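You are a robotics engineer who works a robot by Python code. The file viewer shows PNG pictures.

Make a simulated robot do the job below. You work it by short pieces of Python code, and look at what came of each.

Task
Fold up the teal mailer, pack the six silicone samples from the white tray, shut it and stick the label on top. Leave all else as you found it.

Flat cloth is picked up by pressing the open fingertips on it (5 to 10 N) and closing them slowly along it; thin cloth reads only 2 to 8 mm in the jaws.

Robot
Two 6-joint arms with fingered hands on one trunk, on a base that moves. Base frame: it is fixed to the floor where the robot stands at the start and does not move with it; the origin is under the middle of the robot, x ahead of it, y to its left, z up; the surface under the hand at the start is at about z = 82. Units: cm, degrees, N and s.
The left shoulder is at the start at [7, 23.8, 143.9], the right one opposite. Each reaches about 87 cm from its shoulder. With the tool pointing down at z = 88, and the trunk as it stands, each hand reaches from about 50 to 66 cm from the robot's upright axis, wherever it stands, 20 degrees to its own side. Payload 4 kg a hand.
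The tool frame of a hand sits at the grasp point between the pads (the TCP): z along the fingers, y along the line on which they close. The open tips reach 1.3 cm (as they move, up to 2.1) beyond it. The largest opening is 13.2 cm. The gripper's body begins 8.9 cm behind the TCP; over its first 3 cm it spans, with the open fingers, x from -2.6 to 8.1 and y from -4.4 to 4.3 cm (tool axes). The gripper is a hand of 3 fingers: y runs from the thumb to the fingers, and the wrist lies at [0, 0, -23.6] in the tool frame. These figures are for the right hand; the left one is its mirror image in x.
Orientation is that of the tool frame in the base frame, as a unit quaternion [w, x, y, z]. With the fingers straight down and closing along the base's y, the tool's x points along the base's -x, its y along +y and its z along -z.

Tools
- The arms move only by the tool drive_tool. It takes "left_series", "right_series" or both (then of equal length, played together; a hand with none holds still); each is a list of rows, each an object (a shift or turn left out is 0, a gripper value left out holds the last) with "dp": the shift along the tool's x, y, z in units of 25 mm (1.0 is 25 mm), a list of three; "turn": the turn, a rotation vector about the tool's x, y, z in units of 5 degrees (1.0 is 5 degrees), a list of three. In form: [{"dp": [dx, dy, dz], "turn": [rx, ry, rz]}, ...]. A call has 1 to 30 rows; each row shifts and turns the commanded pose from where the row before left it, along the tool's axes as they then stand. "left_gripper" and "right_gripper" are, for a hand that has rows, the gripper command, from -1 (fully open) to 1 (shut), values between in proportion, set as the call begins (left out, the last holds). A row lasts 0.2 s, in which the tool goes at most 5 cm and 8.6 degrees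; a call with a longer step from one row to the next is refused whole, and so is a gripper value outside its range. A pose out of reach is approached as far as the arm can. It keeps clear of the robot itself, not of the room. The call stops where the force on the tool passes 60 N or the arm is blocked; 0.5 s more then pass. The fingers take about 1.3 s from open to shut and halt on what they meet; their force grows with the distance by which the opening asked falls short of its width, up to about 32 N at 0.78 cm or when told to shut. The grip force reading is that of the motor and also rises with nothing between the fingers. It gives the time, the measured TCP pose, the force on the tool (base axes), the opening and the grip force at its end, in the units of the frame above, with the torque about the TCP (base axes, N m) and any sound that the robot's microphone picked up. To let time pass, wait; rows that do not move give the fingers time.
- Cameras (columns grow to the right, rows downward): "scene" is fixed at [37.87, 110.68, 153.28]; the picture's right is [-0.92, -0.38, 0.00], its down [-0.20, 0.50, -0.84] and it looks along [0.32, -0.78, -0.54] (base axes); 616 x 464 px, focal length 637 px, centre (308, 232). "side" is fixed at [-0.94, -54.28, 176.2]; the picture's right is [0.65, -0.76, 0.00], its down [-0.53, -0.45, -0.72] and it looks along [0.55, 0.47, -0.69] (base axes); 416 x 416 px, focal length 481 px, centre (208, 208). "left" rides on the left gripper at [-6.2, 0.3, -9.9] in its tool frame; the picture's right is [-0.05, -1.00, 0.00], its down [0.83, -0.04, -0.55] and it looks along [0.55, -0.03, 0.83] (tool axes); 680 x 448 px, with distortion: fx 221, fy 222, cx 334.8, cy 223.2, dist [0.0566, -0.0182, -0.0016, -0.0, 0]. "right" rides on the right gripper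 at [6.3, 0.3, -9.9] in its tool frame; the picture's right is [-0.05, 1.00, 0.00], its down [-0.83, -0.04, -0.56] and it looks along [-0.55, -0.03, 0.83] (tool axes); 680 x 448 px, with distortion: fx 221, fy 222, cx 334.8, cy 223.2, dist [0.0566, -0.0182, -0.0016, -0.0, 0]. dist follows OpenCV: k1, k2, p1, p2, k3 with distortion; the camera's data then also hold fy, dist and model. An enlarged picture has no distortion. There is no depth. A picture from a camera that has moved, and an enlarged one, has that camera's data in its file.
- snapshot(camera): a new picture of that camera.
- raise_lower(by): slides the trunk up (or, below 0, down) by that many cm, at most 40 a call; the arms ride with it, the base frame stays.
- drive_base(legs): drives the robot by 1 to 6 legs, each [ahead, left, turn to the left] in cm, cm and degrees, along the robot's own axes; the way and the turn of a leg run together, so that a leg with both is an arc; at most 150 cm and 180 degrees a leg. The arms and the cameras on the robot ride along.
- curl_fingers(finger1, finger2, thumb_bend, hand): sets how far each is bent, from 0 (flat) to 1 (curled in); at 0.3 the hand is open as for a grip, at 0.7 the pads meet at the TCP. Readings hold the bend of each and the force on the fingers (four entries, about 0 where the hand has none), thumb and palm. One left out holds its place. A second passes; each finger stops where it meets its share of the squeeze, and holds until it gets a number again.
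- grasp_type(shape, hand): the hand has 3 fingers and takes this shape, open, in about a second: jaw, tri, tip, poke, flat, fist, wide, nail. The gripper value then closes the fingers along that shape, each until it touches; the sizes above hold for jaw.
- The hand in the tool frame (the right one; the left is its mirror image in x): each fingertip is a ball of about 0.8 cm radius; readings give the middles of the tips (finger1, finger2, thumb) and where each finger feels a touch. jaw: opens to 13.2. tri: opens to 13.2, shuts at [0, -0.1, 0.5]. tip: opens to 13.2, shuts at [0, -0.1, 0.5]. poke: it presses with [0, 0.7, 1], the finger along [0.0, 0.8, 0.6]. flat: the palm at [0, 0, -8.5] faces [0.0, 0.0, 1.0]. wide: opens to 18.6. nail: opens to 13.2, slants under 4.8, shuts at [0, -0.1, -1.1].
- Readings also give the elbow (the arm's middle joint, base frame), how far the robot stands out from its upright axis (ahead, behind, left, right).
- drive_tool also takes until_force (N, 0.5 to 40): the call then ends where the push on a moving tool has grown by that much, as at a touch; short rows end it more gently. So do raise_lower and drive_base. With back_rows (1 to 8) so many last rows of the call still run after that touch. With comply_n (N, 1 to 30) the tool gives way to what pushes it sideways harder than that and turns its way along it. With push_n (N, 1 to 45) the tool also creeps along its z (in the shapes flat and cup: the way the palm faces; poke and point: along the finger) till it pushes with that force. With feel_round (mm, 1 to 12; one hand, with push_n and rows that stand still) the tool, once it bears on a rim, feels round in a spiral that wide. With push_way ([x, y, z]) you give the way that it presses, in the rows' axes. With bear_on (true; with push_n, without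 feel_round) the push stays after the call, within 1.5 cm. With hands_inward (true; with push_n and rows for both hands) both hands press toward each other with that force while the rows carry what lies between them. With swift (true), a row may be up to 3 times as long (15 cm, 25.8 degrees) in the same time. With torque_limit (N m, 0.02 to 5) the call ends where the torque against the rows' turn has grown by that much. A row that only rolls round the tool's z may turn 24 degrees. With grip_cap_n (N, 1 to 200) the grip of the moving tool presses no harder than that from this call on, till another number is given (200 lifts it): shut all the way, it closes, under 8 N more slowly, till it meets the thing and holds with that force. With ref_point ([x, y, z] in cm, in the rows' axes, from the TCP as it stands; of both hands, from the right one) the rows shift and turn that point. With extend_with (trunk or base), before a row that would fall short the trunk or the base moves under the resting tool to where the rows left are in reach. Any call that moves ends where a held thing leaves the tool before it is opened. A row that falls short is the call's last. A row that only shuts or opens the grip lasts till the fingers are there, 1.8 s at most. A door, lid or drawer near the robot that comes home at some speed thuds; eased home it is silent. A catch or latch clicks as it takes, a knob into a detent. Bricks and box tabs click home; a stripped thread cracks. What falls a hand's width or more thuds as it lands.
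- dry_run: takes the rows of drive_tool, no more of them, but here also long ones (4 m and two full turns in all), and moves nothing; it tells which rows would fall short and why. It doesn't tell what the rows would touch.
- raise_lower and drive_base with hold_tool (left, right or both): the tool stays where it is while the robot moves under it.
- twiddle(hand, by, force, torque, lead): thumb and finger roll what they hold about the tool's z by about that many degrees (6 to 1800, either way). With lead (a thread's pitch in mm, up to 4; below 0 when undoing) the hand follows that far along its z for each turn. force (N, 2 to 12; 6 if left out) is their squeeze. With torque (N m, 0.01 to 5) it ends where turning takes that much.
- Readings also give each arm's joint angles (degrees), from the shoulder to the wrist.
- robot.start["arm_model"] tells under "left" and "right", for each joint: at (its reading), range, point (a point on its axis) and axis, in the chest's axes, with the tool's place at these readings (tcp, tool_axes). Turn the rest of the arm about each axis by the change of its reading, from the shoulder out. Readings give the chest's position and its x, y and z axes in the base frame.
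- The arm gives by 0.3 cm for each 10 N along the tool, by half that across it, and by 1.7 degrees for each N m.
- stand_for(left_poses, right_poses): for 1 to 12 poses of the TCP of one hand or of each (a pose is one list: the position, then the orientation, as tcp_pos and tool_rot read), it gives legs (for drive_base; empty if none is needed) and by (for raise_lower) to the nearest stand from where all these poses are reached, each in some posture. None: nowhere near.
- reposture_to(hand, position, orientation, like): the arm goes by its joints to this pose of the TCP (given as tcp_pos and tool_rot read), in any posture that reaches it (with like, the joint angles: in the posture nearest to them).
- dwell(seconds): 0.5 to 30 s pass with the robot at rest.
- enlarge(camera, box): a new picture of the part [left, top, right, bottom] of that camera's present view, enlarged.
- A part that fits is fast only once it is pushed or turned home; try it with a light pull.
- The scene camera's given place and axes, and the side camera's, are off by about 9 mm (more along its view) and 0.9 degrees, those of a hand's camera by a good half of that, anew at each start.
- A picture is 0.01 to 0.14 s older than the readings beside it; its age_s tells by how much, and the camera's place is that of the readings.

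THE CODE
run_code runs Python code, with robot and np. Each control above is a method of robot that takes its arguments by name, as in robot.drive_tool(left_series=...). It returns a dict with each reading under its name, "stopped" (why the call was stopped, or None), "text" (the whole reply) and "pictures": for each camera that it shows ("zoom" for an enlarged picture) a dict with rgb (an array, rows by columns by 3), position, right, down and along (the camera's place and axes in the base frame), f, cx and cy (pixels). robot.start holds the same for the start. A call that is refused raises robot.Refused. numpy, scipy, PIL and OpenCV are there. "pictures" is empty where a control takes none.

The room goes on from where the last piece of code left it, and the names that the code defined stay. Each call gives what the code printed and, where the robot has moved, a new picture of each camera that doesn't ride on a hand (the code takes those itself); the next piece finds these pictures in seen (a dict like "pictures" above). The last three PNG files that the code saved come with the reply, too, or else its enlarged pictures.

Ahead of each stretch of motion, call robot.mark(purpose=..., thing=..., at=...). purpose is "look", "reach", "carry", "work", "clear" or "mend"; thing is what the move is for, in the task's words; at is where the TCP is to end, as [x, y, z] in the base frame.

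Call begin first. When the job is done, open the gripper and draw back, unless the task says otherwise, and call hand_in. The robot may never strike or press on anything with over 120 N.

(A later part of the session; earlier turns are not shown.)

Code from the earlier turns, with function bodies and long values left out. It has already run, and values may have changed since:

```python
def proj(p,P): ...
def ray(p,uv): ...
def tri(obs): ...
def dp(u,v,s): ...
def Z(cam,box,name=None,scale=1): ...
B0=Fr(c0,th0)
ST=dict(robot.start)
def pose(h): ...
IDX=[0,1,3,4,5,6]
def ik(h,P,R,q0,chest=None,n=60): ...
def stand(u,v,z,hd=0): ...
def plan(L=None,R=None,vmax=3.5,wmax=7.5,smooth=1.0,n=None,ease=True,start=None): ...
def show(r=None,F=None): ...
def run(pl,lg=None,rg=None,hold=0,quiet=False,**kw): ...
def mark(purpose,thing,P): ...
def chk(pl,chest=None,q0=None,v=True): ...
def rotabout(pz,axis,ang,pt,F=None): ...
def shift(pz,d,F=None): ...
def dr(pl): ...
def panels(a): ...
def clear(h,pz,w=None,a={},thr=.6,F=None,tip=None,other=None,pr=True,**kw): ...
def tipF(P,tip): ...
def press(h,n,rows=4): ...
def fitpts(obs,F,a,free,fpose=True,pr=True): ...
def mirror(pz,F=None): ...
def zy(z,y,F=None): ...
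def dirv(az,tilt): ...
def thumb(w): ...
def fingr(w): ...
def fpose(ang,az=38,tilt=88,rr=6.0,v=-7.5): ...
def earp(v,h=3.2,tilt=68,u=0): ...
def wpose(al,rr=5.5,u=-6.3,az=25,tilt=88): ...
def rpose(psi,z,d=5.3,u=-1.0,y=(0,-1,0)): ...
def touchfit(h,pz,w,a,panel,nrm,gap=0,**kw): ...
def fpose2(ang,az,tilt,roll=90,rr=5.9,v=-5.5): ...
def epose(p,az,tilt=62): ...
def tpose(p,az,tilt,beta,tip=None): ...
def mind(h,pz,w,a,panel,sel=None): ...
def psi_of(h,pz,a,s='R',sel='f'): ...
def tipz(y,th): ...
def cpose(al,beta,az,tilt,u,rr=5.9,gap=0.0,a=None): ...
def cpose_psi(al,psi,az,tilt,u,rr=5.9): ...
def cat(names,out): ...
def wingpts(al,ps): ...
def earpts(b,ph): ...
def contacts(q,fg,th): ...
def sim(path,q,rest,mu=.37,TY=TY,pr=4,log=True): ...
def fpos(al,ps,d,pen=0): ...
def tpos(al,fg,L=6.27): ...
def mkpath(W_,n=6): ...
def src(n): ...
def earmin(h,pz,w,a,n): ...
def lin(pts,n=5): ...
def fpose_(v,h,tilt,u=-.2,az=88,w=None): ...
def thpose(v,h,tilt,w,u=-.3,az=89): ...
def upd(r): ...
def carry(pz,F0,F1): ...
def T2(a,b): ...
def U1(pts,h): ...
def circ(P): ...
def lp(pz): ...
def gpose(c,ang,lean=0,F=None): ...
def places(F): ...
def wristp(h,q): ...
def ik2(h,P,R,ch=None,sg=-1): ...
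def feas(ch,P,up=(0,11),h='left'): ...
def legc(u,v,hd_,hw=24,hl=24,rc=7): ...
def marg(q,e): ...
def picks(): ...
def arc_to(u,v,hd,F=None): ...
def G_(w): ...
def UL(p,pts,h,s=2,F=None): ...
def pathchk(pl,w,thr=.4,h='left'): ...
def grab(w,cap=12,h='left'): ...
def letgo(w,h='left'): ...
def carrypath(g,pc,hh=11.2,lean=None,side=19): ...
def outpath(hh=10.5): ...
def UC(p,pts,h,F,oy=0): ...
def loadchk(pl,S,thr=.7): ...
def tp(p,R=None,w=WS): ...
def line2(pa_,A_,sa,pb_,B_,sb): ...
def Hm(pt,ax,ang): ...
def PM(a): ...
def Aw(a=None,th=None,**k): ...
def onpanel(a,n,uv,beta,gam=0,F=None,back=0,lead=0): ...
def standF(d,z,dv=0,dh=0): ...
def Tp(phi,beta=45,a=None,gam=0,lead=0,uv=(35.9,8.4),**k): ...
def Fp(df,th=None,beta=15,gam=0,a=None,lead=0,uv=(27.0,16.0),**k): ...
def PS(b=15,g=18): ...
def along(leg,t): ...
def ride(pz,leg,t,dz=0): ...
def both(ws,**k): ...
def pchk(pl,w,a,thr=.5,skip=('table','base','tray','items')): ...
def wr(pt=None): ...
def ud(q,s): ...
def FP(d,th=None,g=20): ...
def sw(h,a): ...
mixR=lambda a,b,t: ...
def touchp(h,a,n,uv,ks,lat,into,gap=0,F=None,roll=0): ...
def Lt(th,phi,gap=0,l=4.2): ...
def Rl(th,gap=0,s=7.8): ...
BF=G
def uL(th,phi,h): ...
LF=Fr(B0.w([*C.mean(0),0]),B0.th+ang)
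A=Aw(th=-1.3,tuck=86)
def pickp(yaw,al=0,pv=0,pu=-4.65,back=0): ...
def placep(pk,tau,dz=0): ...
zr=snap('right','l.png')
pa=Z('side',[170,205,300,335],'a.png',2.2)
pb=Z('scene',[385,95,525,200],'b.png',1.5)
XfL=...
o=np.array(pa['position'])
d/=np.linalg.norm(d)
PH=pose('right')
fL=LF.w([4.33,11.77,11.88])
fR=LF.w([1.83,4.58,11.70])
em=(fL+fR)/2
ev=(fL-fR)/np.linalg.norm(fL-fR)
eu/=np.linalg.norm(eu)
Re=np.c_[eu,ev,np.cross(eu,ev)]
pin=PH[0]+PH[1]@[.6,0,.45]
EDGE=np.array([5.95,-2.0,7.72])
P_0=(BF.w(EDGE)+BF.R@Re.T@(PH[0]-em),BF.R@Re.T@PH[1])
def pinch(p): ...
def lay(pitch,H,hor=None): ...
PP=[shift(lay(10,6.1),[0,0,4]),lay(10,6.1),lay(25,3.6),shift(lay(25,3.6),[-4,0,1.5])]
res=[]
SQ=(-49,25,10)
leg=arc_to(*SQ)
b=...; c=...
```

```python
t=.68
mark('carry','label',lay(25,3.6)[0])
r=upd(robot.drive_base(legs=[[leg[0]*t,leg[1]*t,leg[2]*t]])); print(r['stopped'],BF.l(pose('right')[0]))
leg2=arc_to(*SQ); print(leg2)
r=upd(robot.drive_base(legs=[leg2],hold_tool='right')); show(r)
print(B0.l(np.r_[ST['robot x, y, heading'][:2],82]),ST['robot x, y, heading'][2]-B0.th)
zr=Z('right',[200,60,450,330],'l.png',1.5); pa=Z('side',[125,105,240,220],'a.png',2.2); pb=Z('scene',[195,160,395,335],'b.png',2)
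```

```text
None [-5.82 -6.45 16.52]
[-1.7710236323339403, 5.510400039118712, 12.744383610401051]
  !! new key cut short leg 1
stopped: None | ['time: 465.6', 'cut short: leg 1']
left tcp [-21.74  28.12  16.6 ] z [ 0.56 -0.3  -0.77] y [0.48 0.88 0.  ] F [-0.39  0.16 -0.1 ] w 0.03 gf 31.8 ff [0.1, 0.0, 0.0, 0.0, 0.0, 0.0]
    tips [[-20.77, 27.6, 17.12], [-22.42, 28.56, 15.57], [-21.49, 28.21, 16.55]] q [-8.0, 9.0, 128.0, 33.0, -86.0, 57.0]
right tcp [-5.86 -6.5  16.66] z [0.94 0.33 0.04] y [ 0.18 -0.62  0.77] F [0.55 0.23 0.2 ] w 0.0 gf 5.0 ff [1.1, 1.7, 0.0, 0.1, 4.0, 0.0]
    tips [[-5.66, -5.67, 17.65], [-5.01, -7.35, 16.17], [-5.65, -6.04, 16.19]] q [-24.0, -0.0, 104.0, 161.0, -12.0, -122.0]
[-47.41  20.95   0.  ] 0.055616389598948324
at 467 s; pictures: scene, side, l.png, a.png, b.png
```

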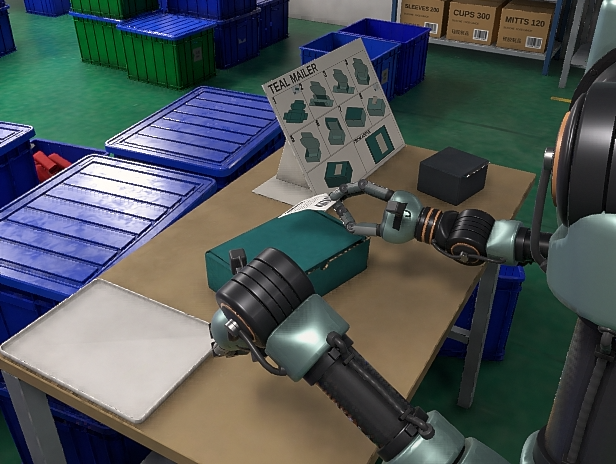

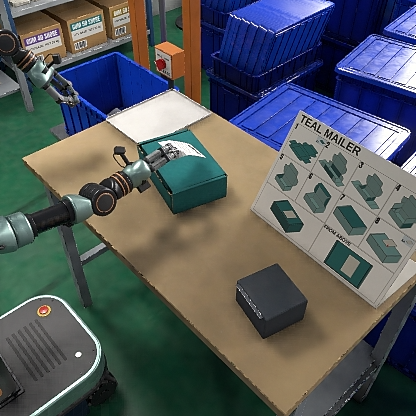

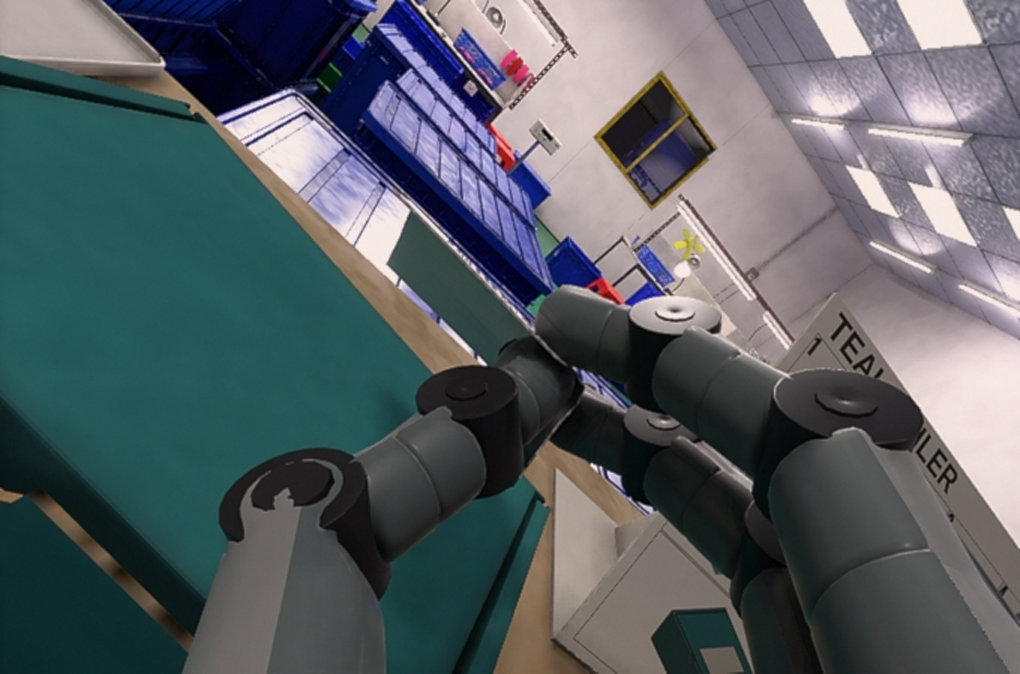

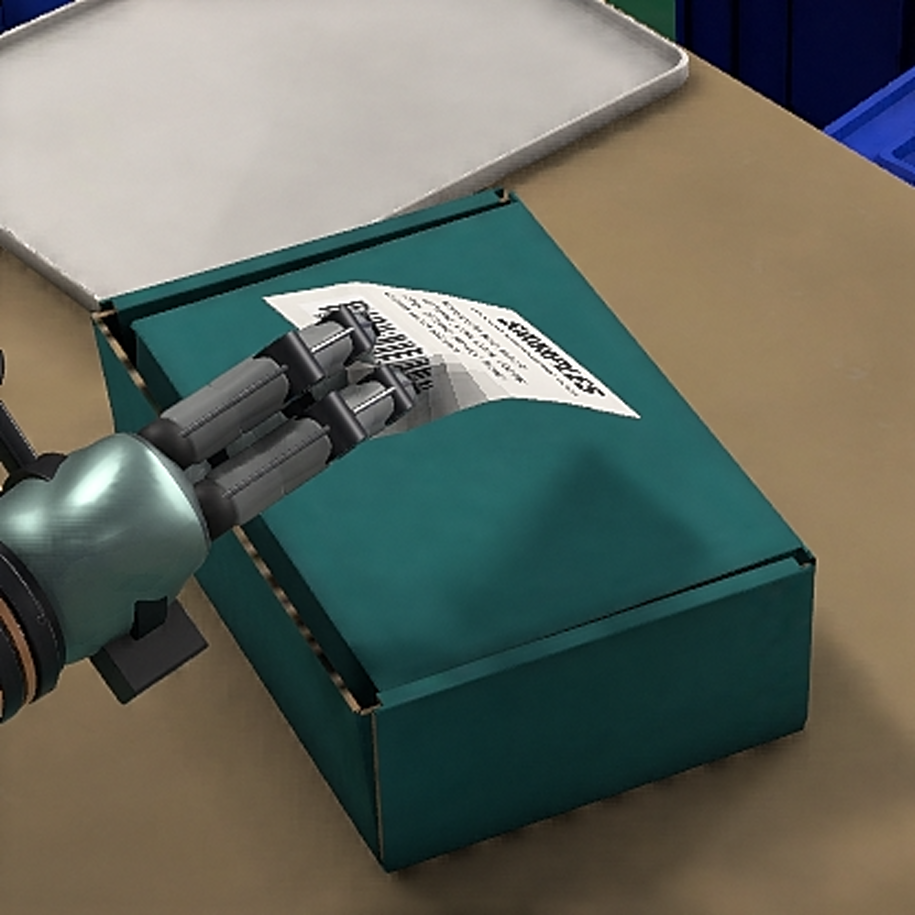

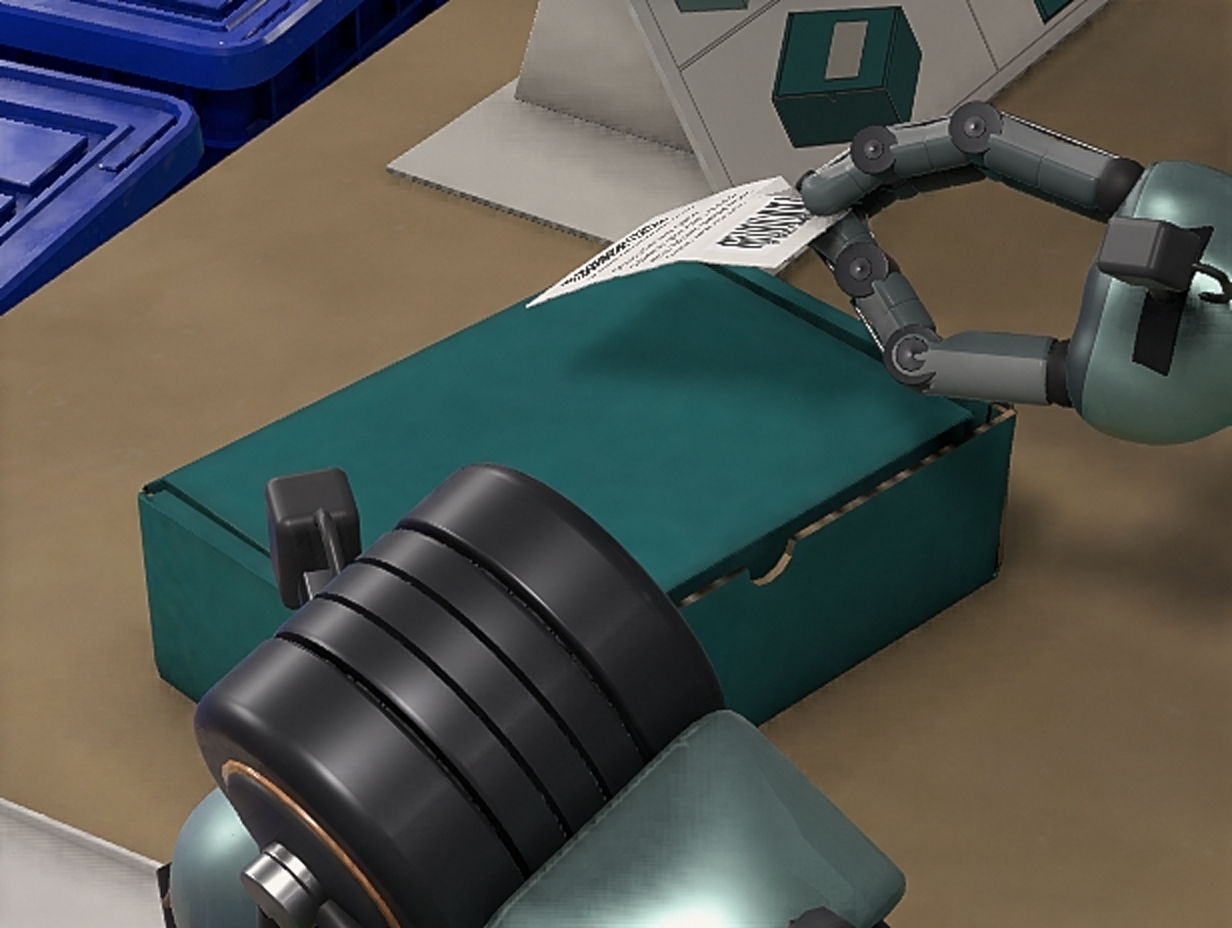

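```python
print(r['text'][:900])
now=B0.l(np.r_[ST['robot x, y, heading'][:2],82])
PP={'cur':pose('right'),'pre':shift(lay(15,7.3),[0,0,2]),'P1':lay(15,7.3),'mid':lay(20,5.3),'P2':lay(25,3.6),'out':shift(lay(25,3.6),[-4,0,1.5])}
for st in((now[0],now[1],0,136),(-49,25,10,136),(-49,25,10,128),(-49,25,10,144),(-50,27,6,136)):
    print(st)
    for n,p in PP.items():
        q,e=ik2('right',*p,stand(st[0],st[1],st[3],st[2])); print('   ',n,round(marg(q,e),1),q[IDX].round())
```

```text
time: 465.6
left_tcp_pos: [69.01, 56.53, 98.6]
left_tool_rot: [0.304, 0.408, 0.849, -0.145]
left_wrist_force: [-0.3, 0.3, -0.1]
left_torque: [-0.02, -0.01, -0.01]
left_gripper_width: 0.03
left_grasp_force: 31.8
left_shape: wide
left_bend: [0.73, 0.73, 0.71]
left_finger forces: [0.1, 0.0, 0.0, 0.0, 0.0, 0.0]
left_fingertips: [[-1.18, 0.0, 0.3], [1.28, 0.06, 0.28], [-0.1, 0.19, 0.15]]
left_joint angles: [-8.4, 9.1, 0.0, 127.5, 33.2, -85.9, 57.2]
left_elbow: [30.97, 74.86, 104.45]
right_tcp_pos: [70.16, 18.46, 98.66]
right_tool_rot: [0.325, 0.636, 0.274, 0.644]
right_wrist_force: [0.6, 0.0, 0.2]
right_torque: [-0.01, -0.01, 0.0]
right_gripper_width: 0.0
right_grasp_force: 5.0
right_shape: wide
right_bend: [0.72, 0.72, 0.71]
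right_finger forces: [1.1, 1.7, 0.0, 0.1, 4.0, 0.0]
right_fingertips: [[1.17, 0.29, 0.5], [-1.16, 0.3, 0.49], [-0.03, -0.6, 0.33]]
right_touch: [[0.86, -0.21, 0.28], [-0
(np.float64(-47.407388224861975), np.float64(20.949456611568497), 0, 136)
    cur 0.1 [ -23.   -1.  104.  160.  -12. -121.]
    pre -5.5 [-16. -15. 109. -17. -15.  44.]
    P1 -4.3 [-15. -14. 105. -23. -12.  51.]
    mid -5.6 [-17. -15. 106. -18. -16.  47.]
    P2 -5.9 [-18. -15. 107. -16. -21.  45.]
    out -13.1 [-25. -21. 114. -10. -21.  33.]
(-49, 25, 10, 136)
    cur -2.4 [ -30.   19.  106. -127.  -20. -175.]
    pre 14.3 [-20.   9. 113. -42. -24.  93.]
    P1 16.2 [-20.   8. 110. -48. -22.  99.]
    mid 15.4 [-22.   7. 111. -39. -24.  91.]
    P2 15.3 [-22.   7. 111. -30. -28.  83.]
    out 10.3 [-29.   3. 119. -32. -28.  81.]
(-49, 25, 10, 128)
    cur 9.8 [-34.  28. 122. -84. -22. 148.]
    pre 7.6 [-19.  12. 127. -27. -37.  80.]
    P1 9.2 [-20.  11. 124. -30. -34.  82.]
    mid 8.5 [-22.  10. 125. -25. -37.  78.]
    P2 8.2 [-22.  10. 126. -20. -42.  75.]
    out 4.5 [-28.   5. 133. -22. -41.  71.]
(-49, 25, 10, 144)
    cur 2.6 [ -24.   13.   87. -155.  -29. -151.]
    pre 15.1 [-18.   6.  97. -76. -16. 127.]
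    P1 14.9 [-17.   6.  92. -89. -15. 140.]
    mid 14.0 [-18.   5.  94. -72. -15. 124.]
    P2 13.9 [-19.   5.  94. -54. -17. 107.]
    out 9.9 [-26.   2. 102. -54. -17. 104.]
(-50, 27, 6, 136)
    cur 3.0 [ -25.   18.  103. -139.  -16. -164.]
    pre 16.2 [-16.   8. 110. -33. -22.  82.]
    P1 16.6 [-15.   7. 106. -38. -19.  88.]
    mid 15.7 [-17.   7. 107. -29. -22.  80.]
    P2 15.6 [-17.   7. 108. -22. -26.  73.]
    out 11.6 [-24.   4. 116. -23. -27.  72.]
at 467 s; pictures: none, as the robot has not moved
```

```python
Pr=pose('right'); c=pinch(Pr); print(c)
for yawc in(0,-3,3):
    p1=shift(rotabout(rotabout(Pr,[0,1,0],15,c),[0,0,1],yawc,c),[1.5,0,.8])
    pl=plan(R=[p1],wmax=3); q=np.array(ST['right_joint angles'],float)
    for P_,R_ in pl['right']:
        q,e=ik('right',P_,R_,q); print('  ',q[IDX].round(),round(e,2))
    dr(pl)
```

```text
[-5.6  -5.92 17.06]
   [ -23.   -1.  105.  156.  -10. -117.] 0.01
   [-23.  -1. 107. 140.  -6. -99.] 0.0
   [-23.  -1. 109.  91.  -4. -50.] 0.01
   [-23.  -0. 111.  40.  -6.   2.] 0.0
   [-22.  -0. 113.  23. -10.  20.] 0.0
   [-22.   0. 115.  16. -14.  28.] 0.01
   [-22.   0. 115.  14. -16.  31.] 0.0
dry {}
   [ -23.   -1.  105.  157.  -10. -118.] 0.0
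   [ -23.   -1.  107.  144.   -6. -104.] 0.0
   [-23.  -2. 109.  93.  -3. -52.] 0.01
   [-23.  -2. 111.  30.  -5.  10.] 0.0
   [-23.  -3. 113.  13.  -9.  28.] 0.01
   [-22.  -3. 115.   7. -14.  34.] 0.01
   [-22.  -3. 115.   6. -16.  36.] 0.0
dry {}
   [ -23.   -1.  105.  156.  -10. -116.] 0.01
   [-23.   0. 107. 136.  -6. -95.] 0.0
   [-23.   1. 109.  91.  -5. -49.] 0.01
   [-23.   1. 111.  49.  -7.  -5.] 0.01
   [-22.   2. 113.  32. -10.  14.] 0.0
   [-22.   3. 114.  25. -15.  23.] 0.01
   [-21.   4. 115.  23. -16.  25.] 0.0
dry {}
at 469 s; pictures: scene, side
```

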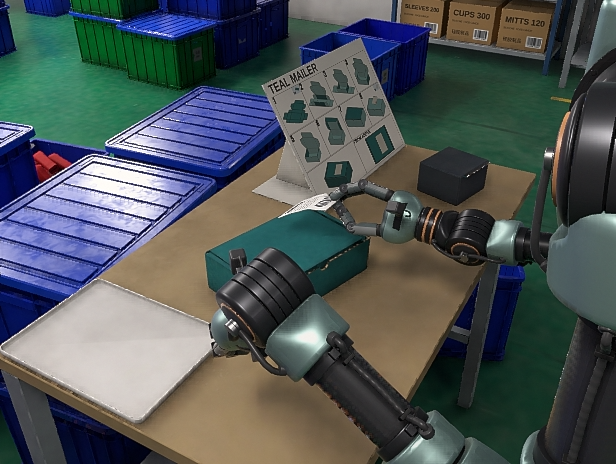

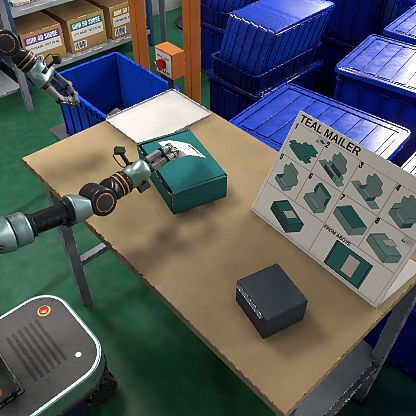

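```python
p1=shift(rotabout(rotabout(Pr,[0,1,0],15,c),[0,0,1],2,c),[1.8,1.2,.8])
r=run(plan(R=[p1],wmax=2),quiet=True); print(r['stopped'],ST['right_joint angles'],ST['right_finger forces'])
leg2=arc_to(-49,25,9)
r=upd(robot.drive_base(legs=[leg2],hold_tool='right')); show(r)
print(B0.l(np.r_[ST['robot x, y, heading'][:2],82]),ST['robot x, y, heading'][2]-B0.th)
zr=Z('right',[200,60,450,330],'l.png',1.5); pa=Z('side',[125,105,240,220],'a.png',2.2); pb=Z('scene',[195,160,395,335],'b.png',2)
```

```text
None [-21.9, 0.1, 0.0, 112.5, 31.4, -10.4, 12.0] [0.8, 1.8, 0.0, 0.1, 3.2, 0.0]
stopped: None | ['time: 476.6']
left tcp [-29.4   37.53  16.59] z [ 0.6  -0.21 -0.77] y [0.33 0.94 0.  ] F [-0.79  0.32  0.1 ] w 0.03 gf 32.1 ff [0.0, 0.0, 0.0, 0.0, 0.1, 0.0]
    tips [[-28.36, 37.16, 17.11], [-30.15, 37.86, 15.56], [-29.18, 37.65, 16.54]] q [-8.0, 9.0, 128.0, 33.0, -86.0, 57.0]
right tcp [-4.63 -5.44 17.13] z [ 0.92  0.36 -0.15] y [ 0.35 -0.61  0.71] F [ 0.33 -0.51 -0.2 ] w 0.0 gf 5.3 ff [1.2, 1.7, 0.1, 0.0, 3.6, 0.0]
    tips [[-4.27, -4.6, 18.06], [-3.88, -6.27, 16.48], [-4.53, -4.98, 16.63]] q [-29.0, 23.0, 114.0, -59.0, -13.0, 125.0]
[-48.95  25.08   0.  ] 9.055616389598947
at 477 s; pictures: scene, side, l.png, a.png, b.png
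```

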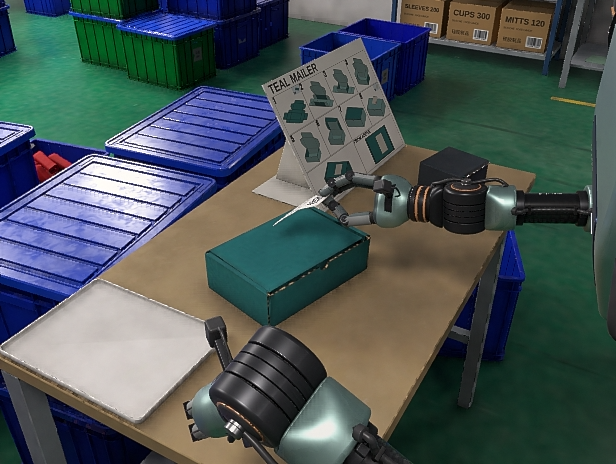

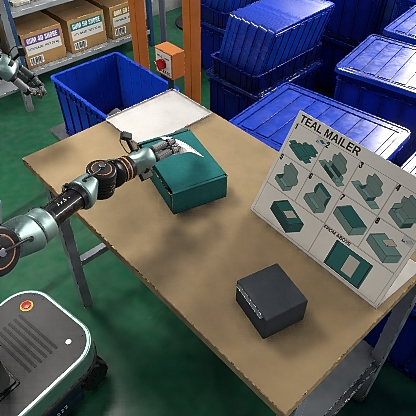

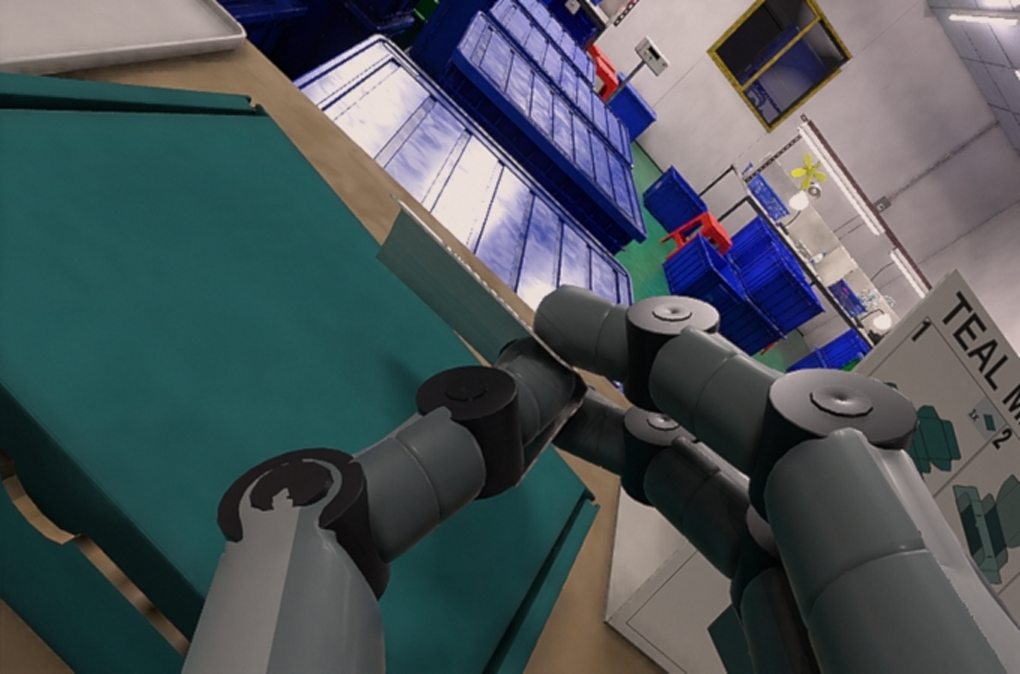

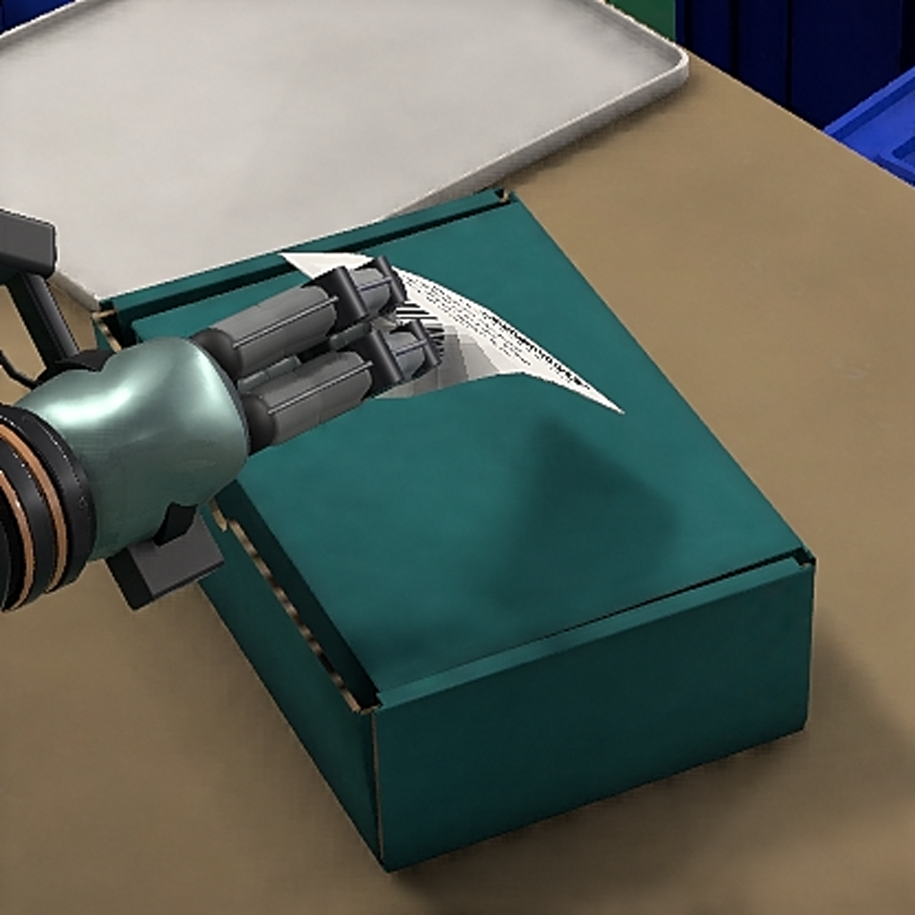

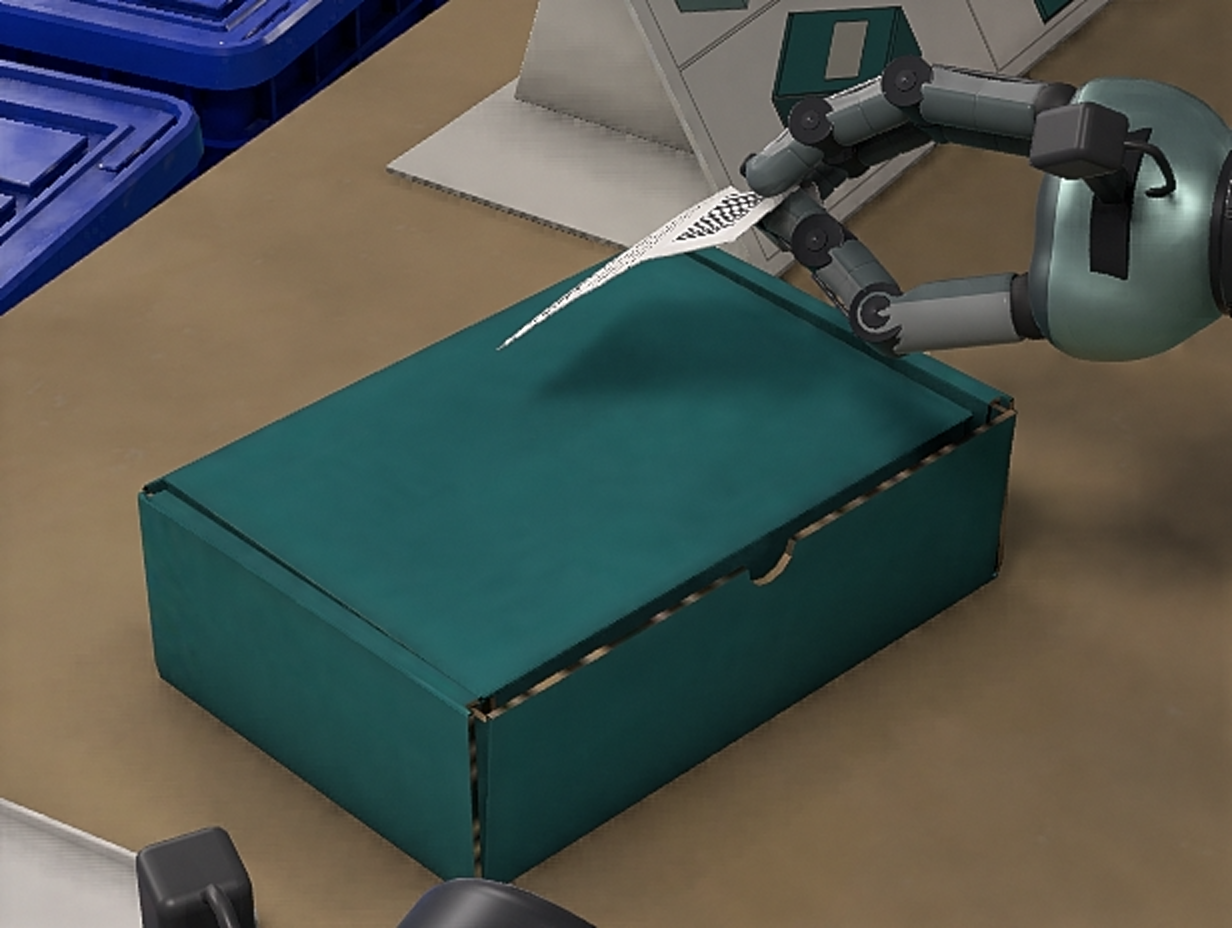

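```python
obs=[(pb,2,'lid',2,484,702),(pb,2,'lid',1,972,414),(pb,2,'b',2,146,491),(pb,2,'f',1,1013,411),(pb,2,'f',5,490,717),(pb,2,'wL',3,164,674),(pb,2,'wR',0,995,574),
(pa,2.2,'lid',2,132,324),(pa,2.2,'lid',1,378,694),(pa,2.2,'b',1,808,556),(pa,2.2,'b',2,508,193),(pa,2.2,'f',1,362,710),(pa,2.2,'f',5,94,314),(pa,2.2,'wR',0,388,867),(pa,2.2,'wR',3,802,726),(zr,1.5,'b',2,256,104),(zr,1.5,'b',1,594,497)]
G,aa=fitpts(obs,BF,A,['f','b','lid']); print(BF.l(G.c),'theta',180-aa['b']-aa['lid'],panels(aa)['lid'].round(2).tolist())
XfL,e=tri([(pb,dp(497,350,2)),(zr,dp(376,257,1.5))]); print('farL',G.l(XfL).round(2),np.round(e,1).tolist(),ud(proj(pa,XfL),2.2).round())
XnL,e=tri([(pb,dp(720,246,2)),(zr,dp(390,195,1.5)),(pa,dp(278,253,2.2))]); print('nearL',G.l(XnL).round(2),np.round(e,1).tolist())
def onray(p,px,s,X0,L):
    o=np.array(p['position']); d=ray(p,np.array([dp(*px,s)]))[0]; d/=np.linalg.norm(d); b=d@(o-X0); c=(o-X0)@(o-X0)-L*L; return [o+t*d for t in(-b-np.sqrt(b*b-c),-b+np.sqrt(b*b-c))]
for X in onray(pa,(626,414),2.2,XfL,7.62): print('farR',G.l(X).round(2),ud(proj(pb,X),2).round())
for X in (fL,fR): print('rigid',G.l(pose('right')[0]+pose('right')[1]@PH[1].T@(X-PH[0])).round(2))
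print('pinch',G.l(pose('right')[0]+pose('right')[1]@[.6,0,.45]).round(2))
```

```text
centre [11.01  3.61] dth -15.44 {'f': 85.1, 'b': 88.3, 'lid': 93.4} res [ 0. -3. -0.  1.  2. -0.  1. -3. -1. -1.  0. -4. -1.  3.  1.  1.  6.  0.  2.  5. -3. -0. -1.  0. -1. -3. -5.  0.  2. -5. -3. -3. -2.  0.]
[-0.09  0.01  0.  ] theta -1.6452502760701435 [[8.38, -11.45, 7.62], [-7.51, -11.45, 7.16], [-7.51, 11.45, 7.16], [8.38, 11.45, 7.62]]
farL [ 2.69  1.53 10.96] [[0.1, -0.0], [0.0, -0.0]] [491. 312.]
nearL [-5.84 -0.68 17.74] [[2.5, -0.6], [-7.7, -4.0], [2.7, -0.3]]
farR [ 4.36 -5.9  10.94] [621. 255.]
farR [7.62 0.58 5.24] [428. 423.]
rigid [ 2.81  1.25 10.98]
rigid [ 4.18 -6.23 10.55]
pinch [-4.25 -4.83 17.47]
at 477 s; pictures: none, as the robot has not moved
```

```python
BF=G; A.update(f=85.1,b=88.3,lid=93.4,tuck=86)
PH=pose('right'); fL=XfL; fR=onray(pa,(626,414),2.2,XfL,7.62)[0]; em=(fL+fR)/2; ev=(fL-fR)/np.linalg.norm(fL-fR); eu=np.cross(ev,[0,0,1.]); eu/=np.linalg.norm(eu); Re=np.c_[eu,ev,np.cross(eu,ev)]
EDGE=np.array([6.05,-2.0,7.72]); P_0=(BF.w(EDGE)+BF.R@Re.T@(PH[0]-em),BF.R@Re.T@PH[1]); print(pinch(P_0),BF.R.T@P_0[1][:,2])
for pitch in(0,5,10,15,20):
    Hs=[H for H in np.arange(2,7,.1) if not clear('right',lay(pitch,H),1.5,A,thr=.4,pr=False)]; print(pitch,round(min(Hs),1))
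pl=plan(R=[shift(P_0,[0,0,1.2]),shift(P_0,[0,0,.35])],vmax=1.4,wmax=3.5,smooth=.6); chk(pl); pchk(pl,0,A); dr(pl)
mark('carry','label',lay(15,3.6)[0])
r=run(pl,quiet=True); show(r)
zr=Z('right',[200,60,450,330],'l.png',1.5); pa=Z('side',[125,105,240,220],'a.png',2.2); pb=Z('scene',[195,160,395,335],'b.png',2)
```

```text
[-2.12 -2.85 14.24] [ 0.98  0.14 -0.15]
0 4.7
5 4.1
10 3.5
15 3.0
20 2.6
right rows 6 bad [] rollmargin 13.2 maxstep 5 end [-20.   5. 105. -72. -18. 122.] min [-27.   5. 105. -72. -18. 116.] max [-20.  20. 113. -57. -13. 122.]
dry {}
stopped: None | ['time: 481.2', "right joints allow a turn about the tool's z of: [50.0, -290.0]"]
left tcp [-29.13  37.71  16.59] z [ 0.6  -0.21 -0.77] y [0.34 0.94 0.  ] F [-0.45 -0.73 -0.4 ] w 0.03 gf 32.0 ff [0.0, 0.0, 0.0, 0.0, 0.0, 0.0]
    tips [[-28.09, 37.33, 17.11], [-29.87, 38.04, 15.56], [-28.9, 37.83, 16.54]] q [-8.0, 9.0, 128.0, 33.0, -86.0, 57.0]
right tcp [-2.66 -3.48 14.41] z [ 0.98  0.15 -0.15] y [ 0.21 -0.67  0.72] F [-0.11  1.04  0.4 ] w 0.0 gf 4.6 ff [1.4, 1.5, 0.0, 0.0, 4.1, 0.0]
    tips [[-2.2, -2.67, 15.32], [-2.12, -4.45, 13.76], [-2.46, -3.05, 13.91]] q [-21.0, 6.0, 107.0, -70.0, -18.0, 121.0]
at 482 s; pictures: scene, side, l.png, a.png, b.png
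```

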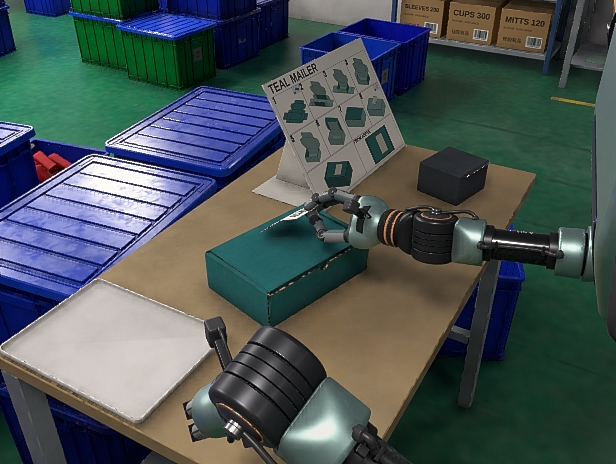

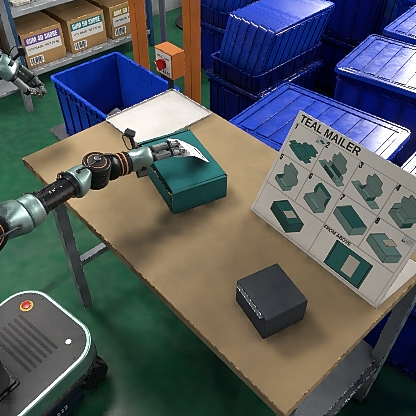

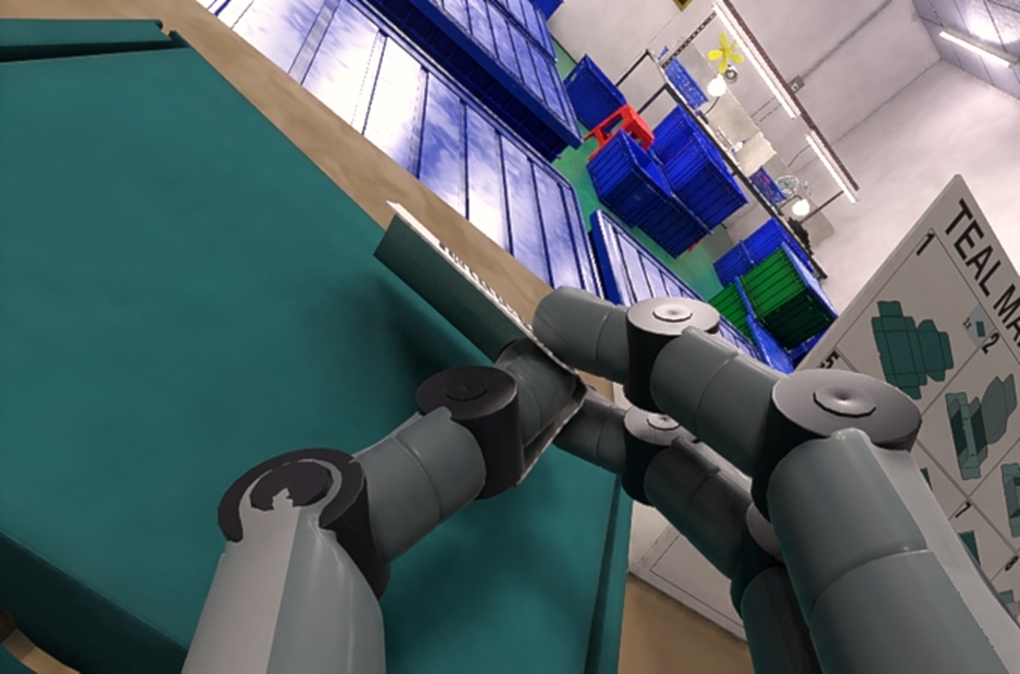

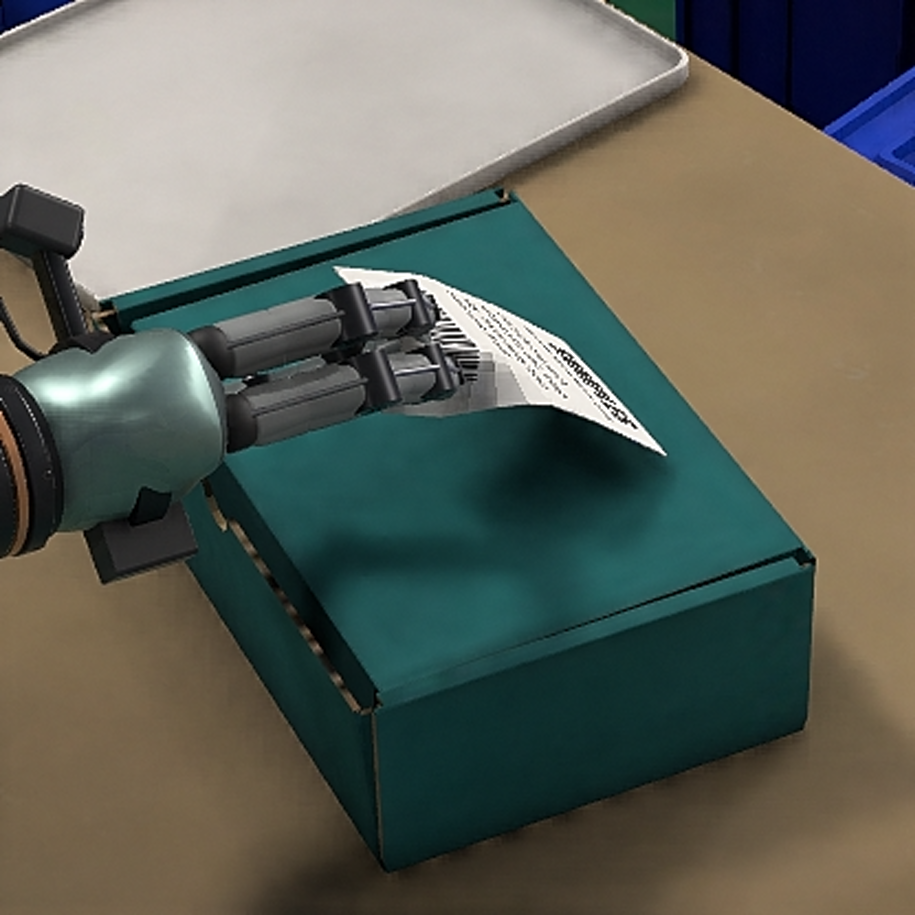

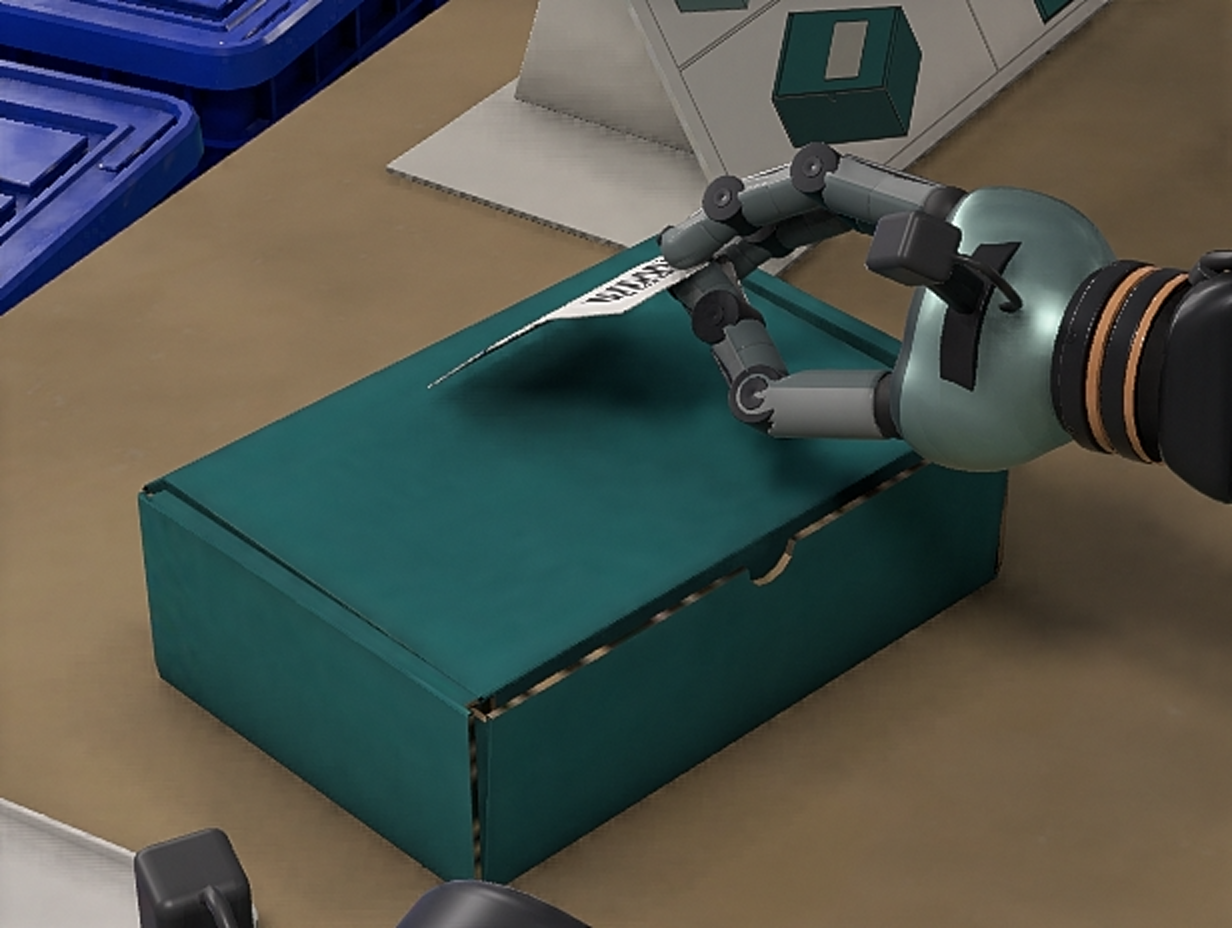

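```python
XfL,e=tri([(pb,dp(427,388,2)),(zr,dp(374,254,1.5)),(pa,dp(558,337,2.2))]); print('farL',BF.l(XfL).round(2),np.round(e,1).tolist())
XnL,e=tri([(pb,dp(621,314,2)),(zr,dp(387,202,1.5)),(pa,dp(332,267,2.2))]); print('nearL',BF.l(XnL).round(2),np.round(e,1).tolist())
X=onray(pa,(667,457),2.2,XfL,7.62)[0]; print('farR',BF.l(X).round(2),ud(proj(pb,X),2).round()); print(pinch(pose('right')))
```

```text
farL [5.66 2.08 8.35] [[1.3, -0.4], [-1.5, -2.6], [0.7, 1.1]]
nearL [-3.29  1.35 14.98] [[1.1, -0.8], [-4.1, -1.2], [0.8, 0.0]]
farR [ 6.19 -5.52  8.1 ] [579. 308.]
[-2.22 -2.97 14.75]
at 482 s; pictures: none, as the robot has not moved
```

```python
PH=pose('right'); fL=XfL; fR=X; em=(fL+fR)/2; ev=(fL-fR)/np.linalg.norm(fL-fR); eu=np.cross(ev,[0,0,1.]); eu/=np.linalg.norm(eu); Re=np.c_[eu,ev,np.cross(eu,ev)]
EDGE=np.array([6.0,-2.0,7.72]); P_0=(BF.w(EDGE)+BF.R@Re.T@(PH[0]-em),BF.R@Re.T@PH[1]); print(pinch(P_0))
ws=[shift(P_0,[0,0,.1]),lay(3,5.6),lay(8,4.5),lay(13,3.6)]; print([pinch(w).round(2).tolist() for w in ws])
pl=plan(R=ws,vmax=.7,wmax=3,smooth=.4); chk(pl); pchk(pl,0,A,thr=.45)
r=run(pl,quiet=True); show(r)
zr=Z('right',[200,60,450,330],'l.png',1.5); pa=Z('side',[125,105,240,220],'a.png',2.2); pb=Z('scene',[195,160,395,335],'b.png',2)
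```

```text
[-2.21 -2.47 14.27]
[[-2.21, -2.47, 14.37], [-2.89, -2.47, 13.32], [-3.49, -2.47, 12.22], [-3.87, -2.47, 11.32]]
right rows 8 bad [] rollmargin 8.5 maxstep 8 end [-20.   0. 109. -41. -29.  88.] min [-20.  -0. 105. -75. -29.  88.] max [-19.   4. 109. -41. -19. 121.]
stopped: None | ['time: 486.1', "right joints allow a turn about the tool's z of: [80.0, -260.0]"]
left tcp [-29.11  37.77  16.52] z [ 0.6  -0.21 -0.77] y [0.34 0.94 0.  ] F [ 0.36  0.69 -0.1 ] w 0.03 gf 31.5 ff [0.0, 0.0, 0.0, 0.0, 0.1, 0.1]
    tips [[-28.07, 37.39, 17.04], [-29.85, 38.1, 15.49], [-28.88, 37.89, 16.47]] q [-8.0, 9.0, 128.0, 33.0, -86.0, 57.0]
right tcp [-4.38 -2.68 11.03] z [ 0.93  0.07 -0.37] y [ 0.32 -0.66  0.68] F [ 0.08 -0.72  0.7 ] w 0.0 gf 4.7 ff [1.3, 2.1, 0.0, 0.0, 4.1, 0.0]
    tips [[-3.58, -1.99, 11.82], [-4.06, -3.71, 10.32], [-4.27, -2.28, 10.48]] q [-20.0, 0.0, 110.0, -42.0, -29.0, 89.0]
at 487 s; pictures: scene, side, l.png, a.png, b.png
```

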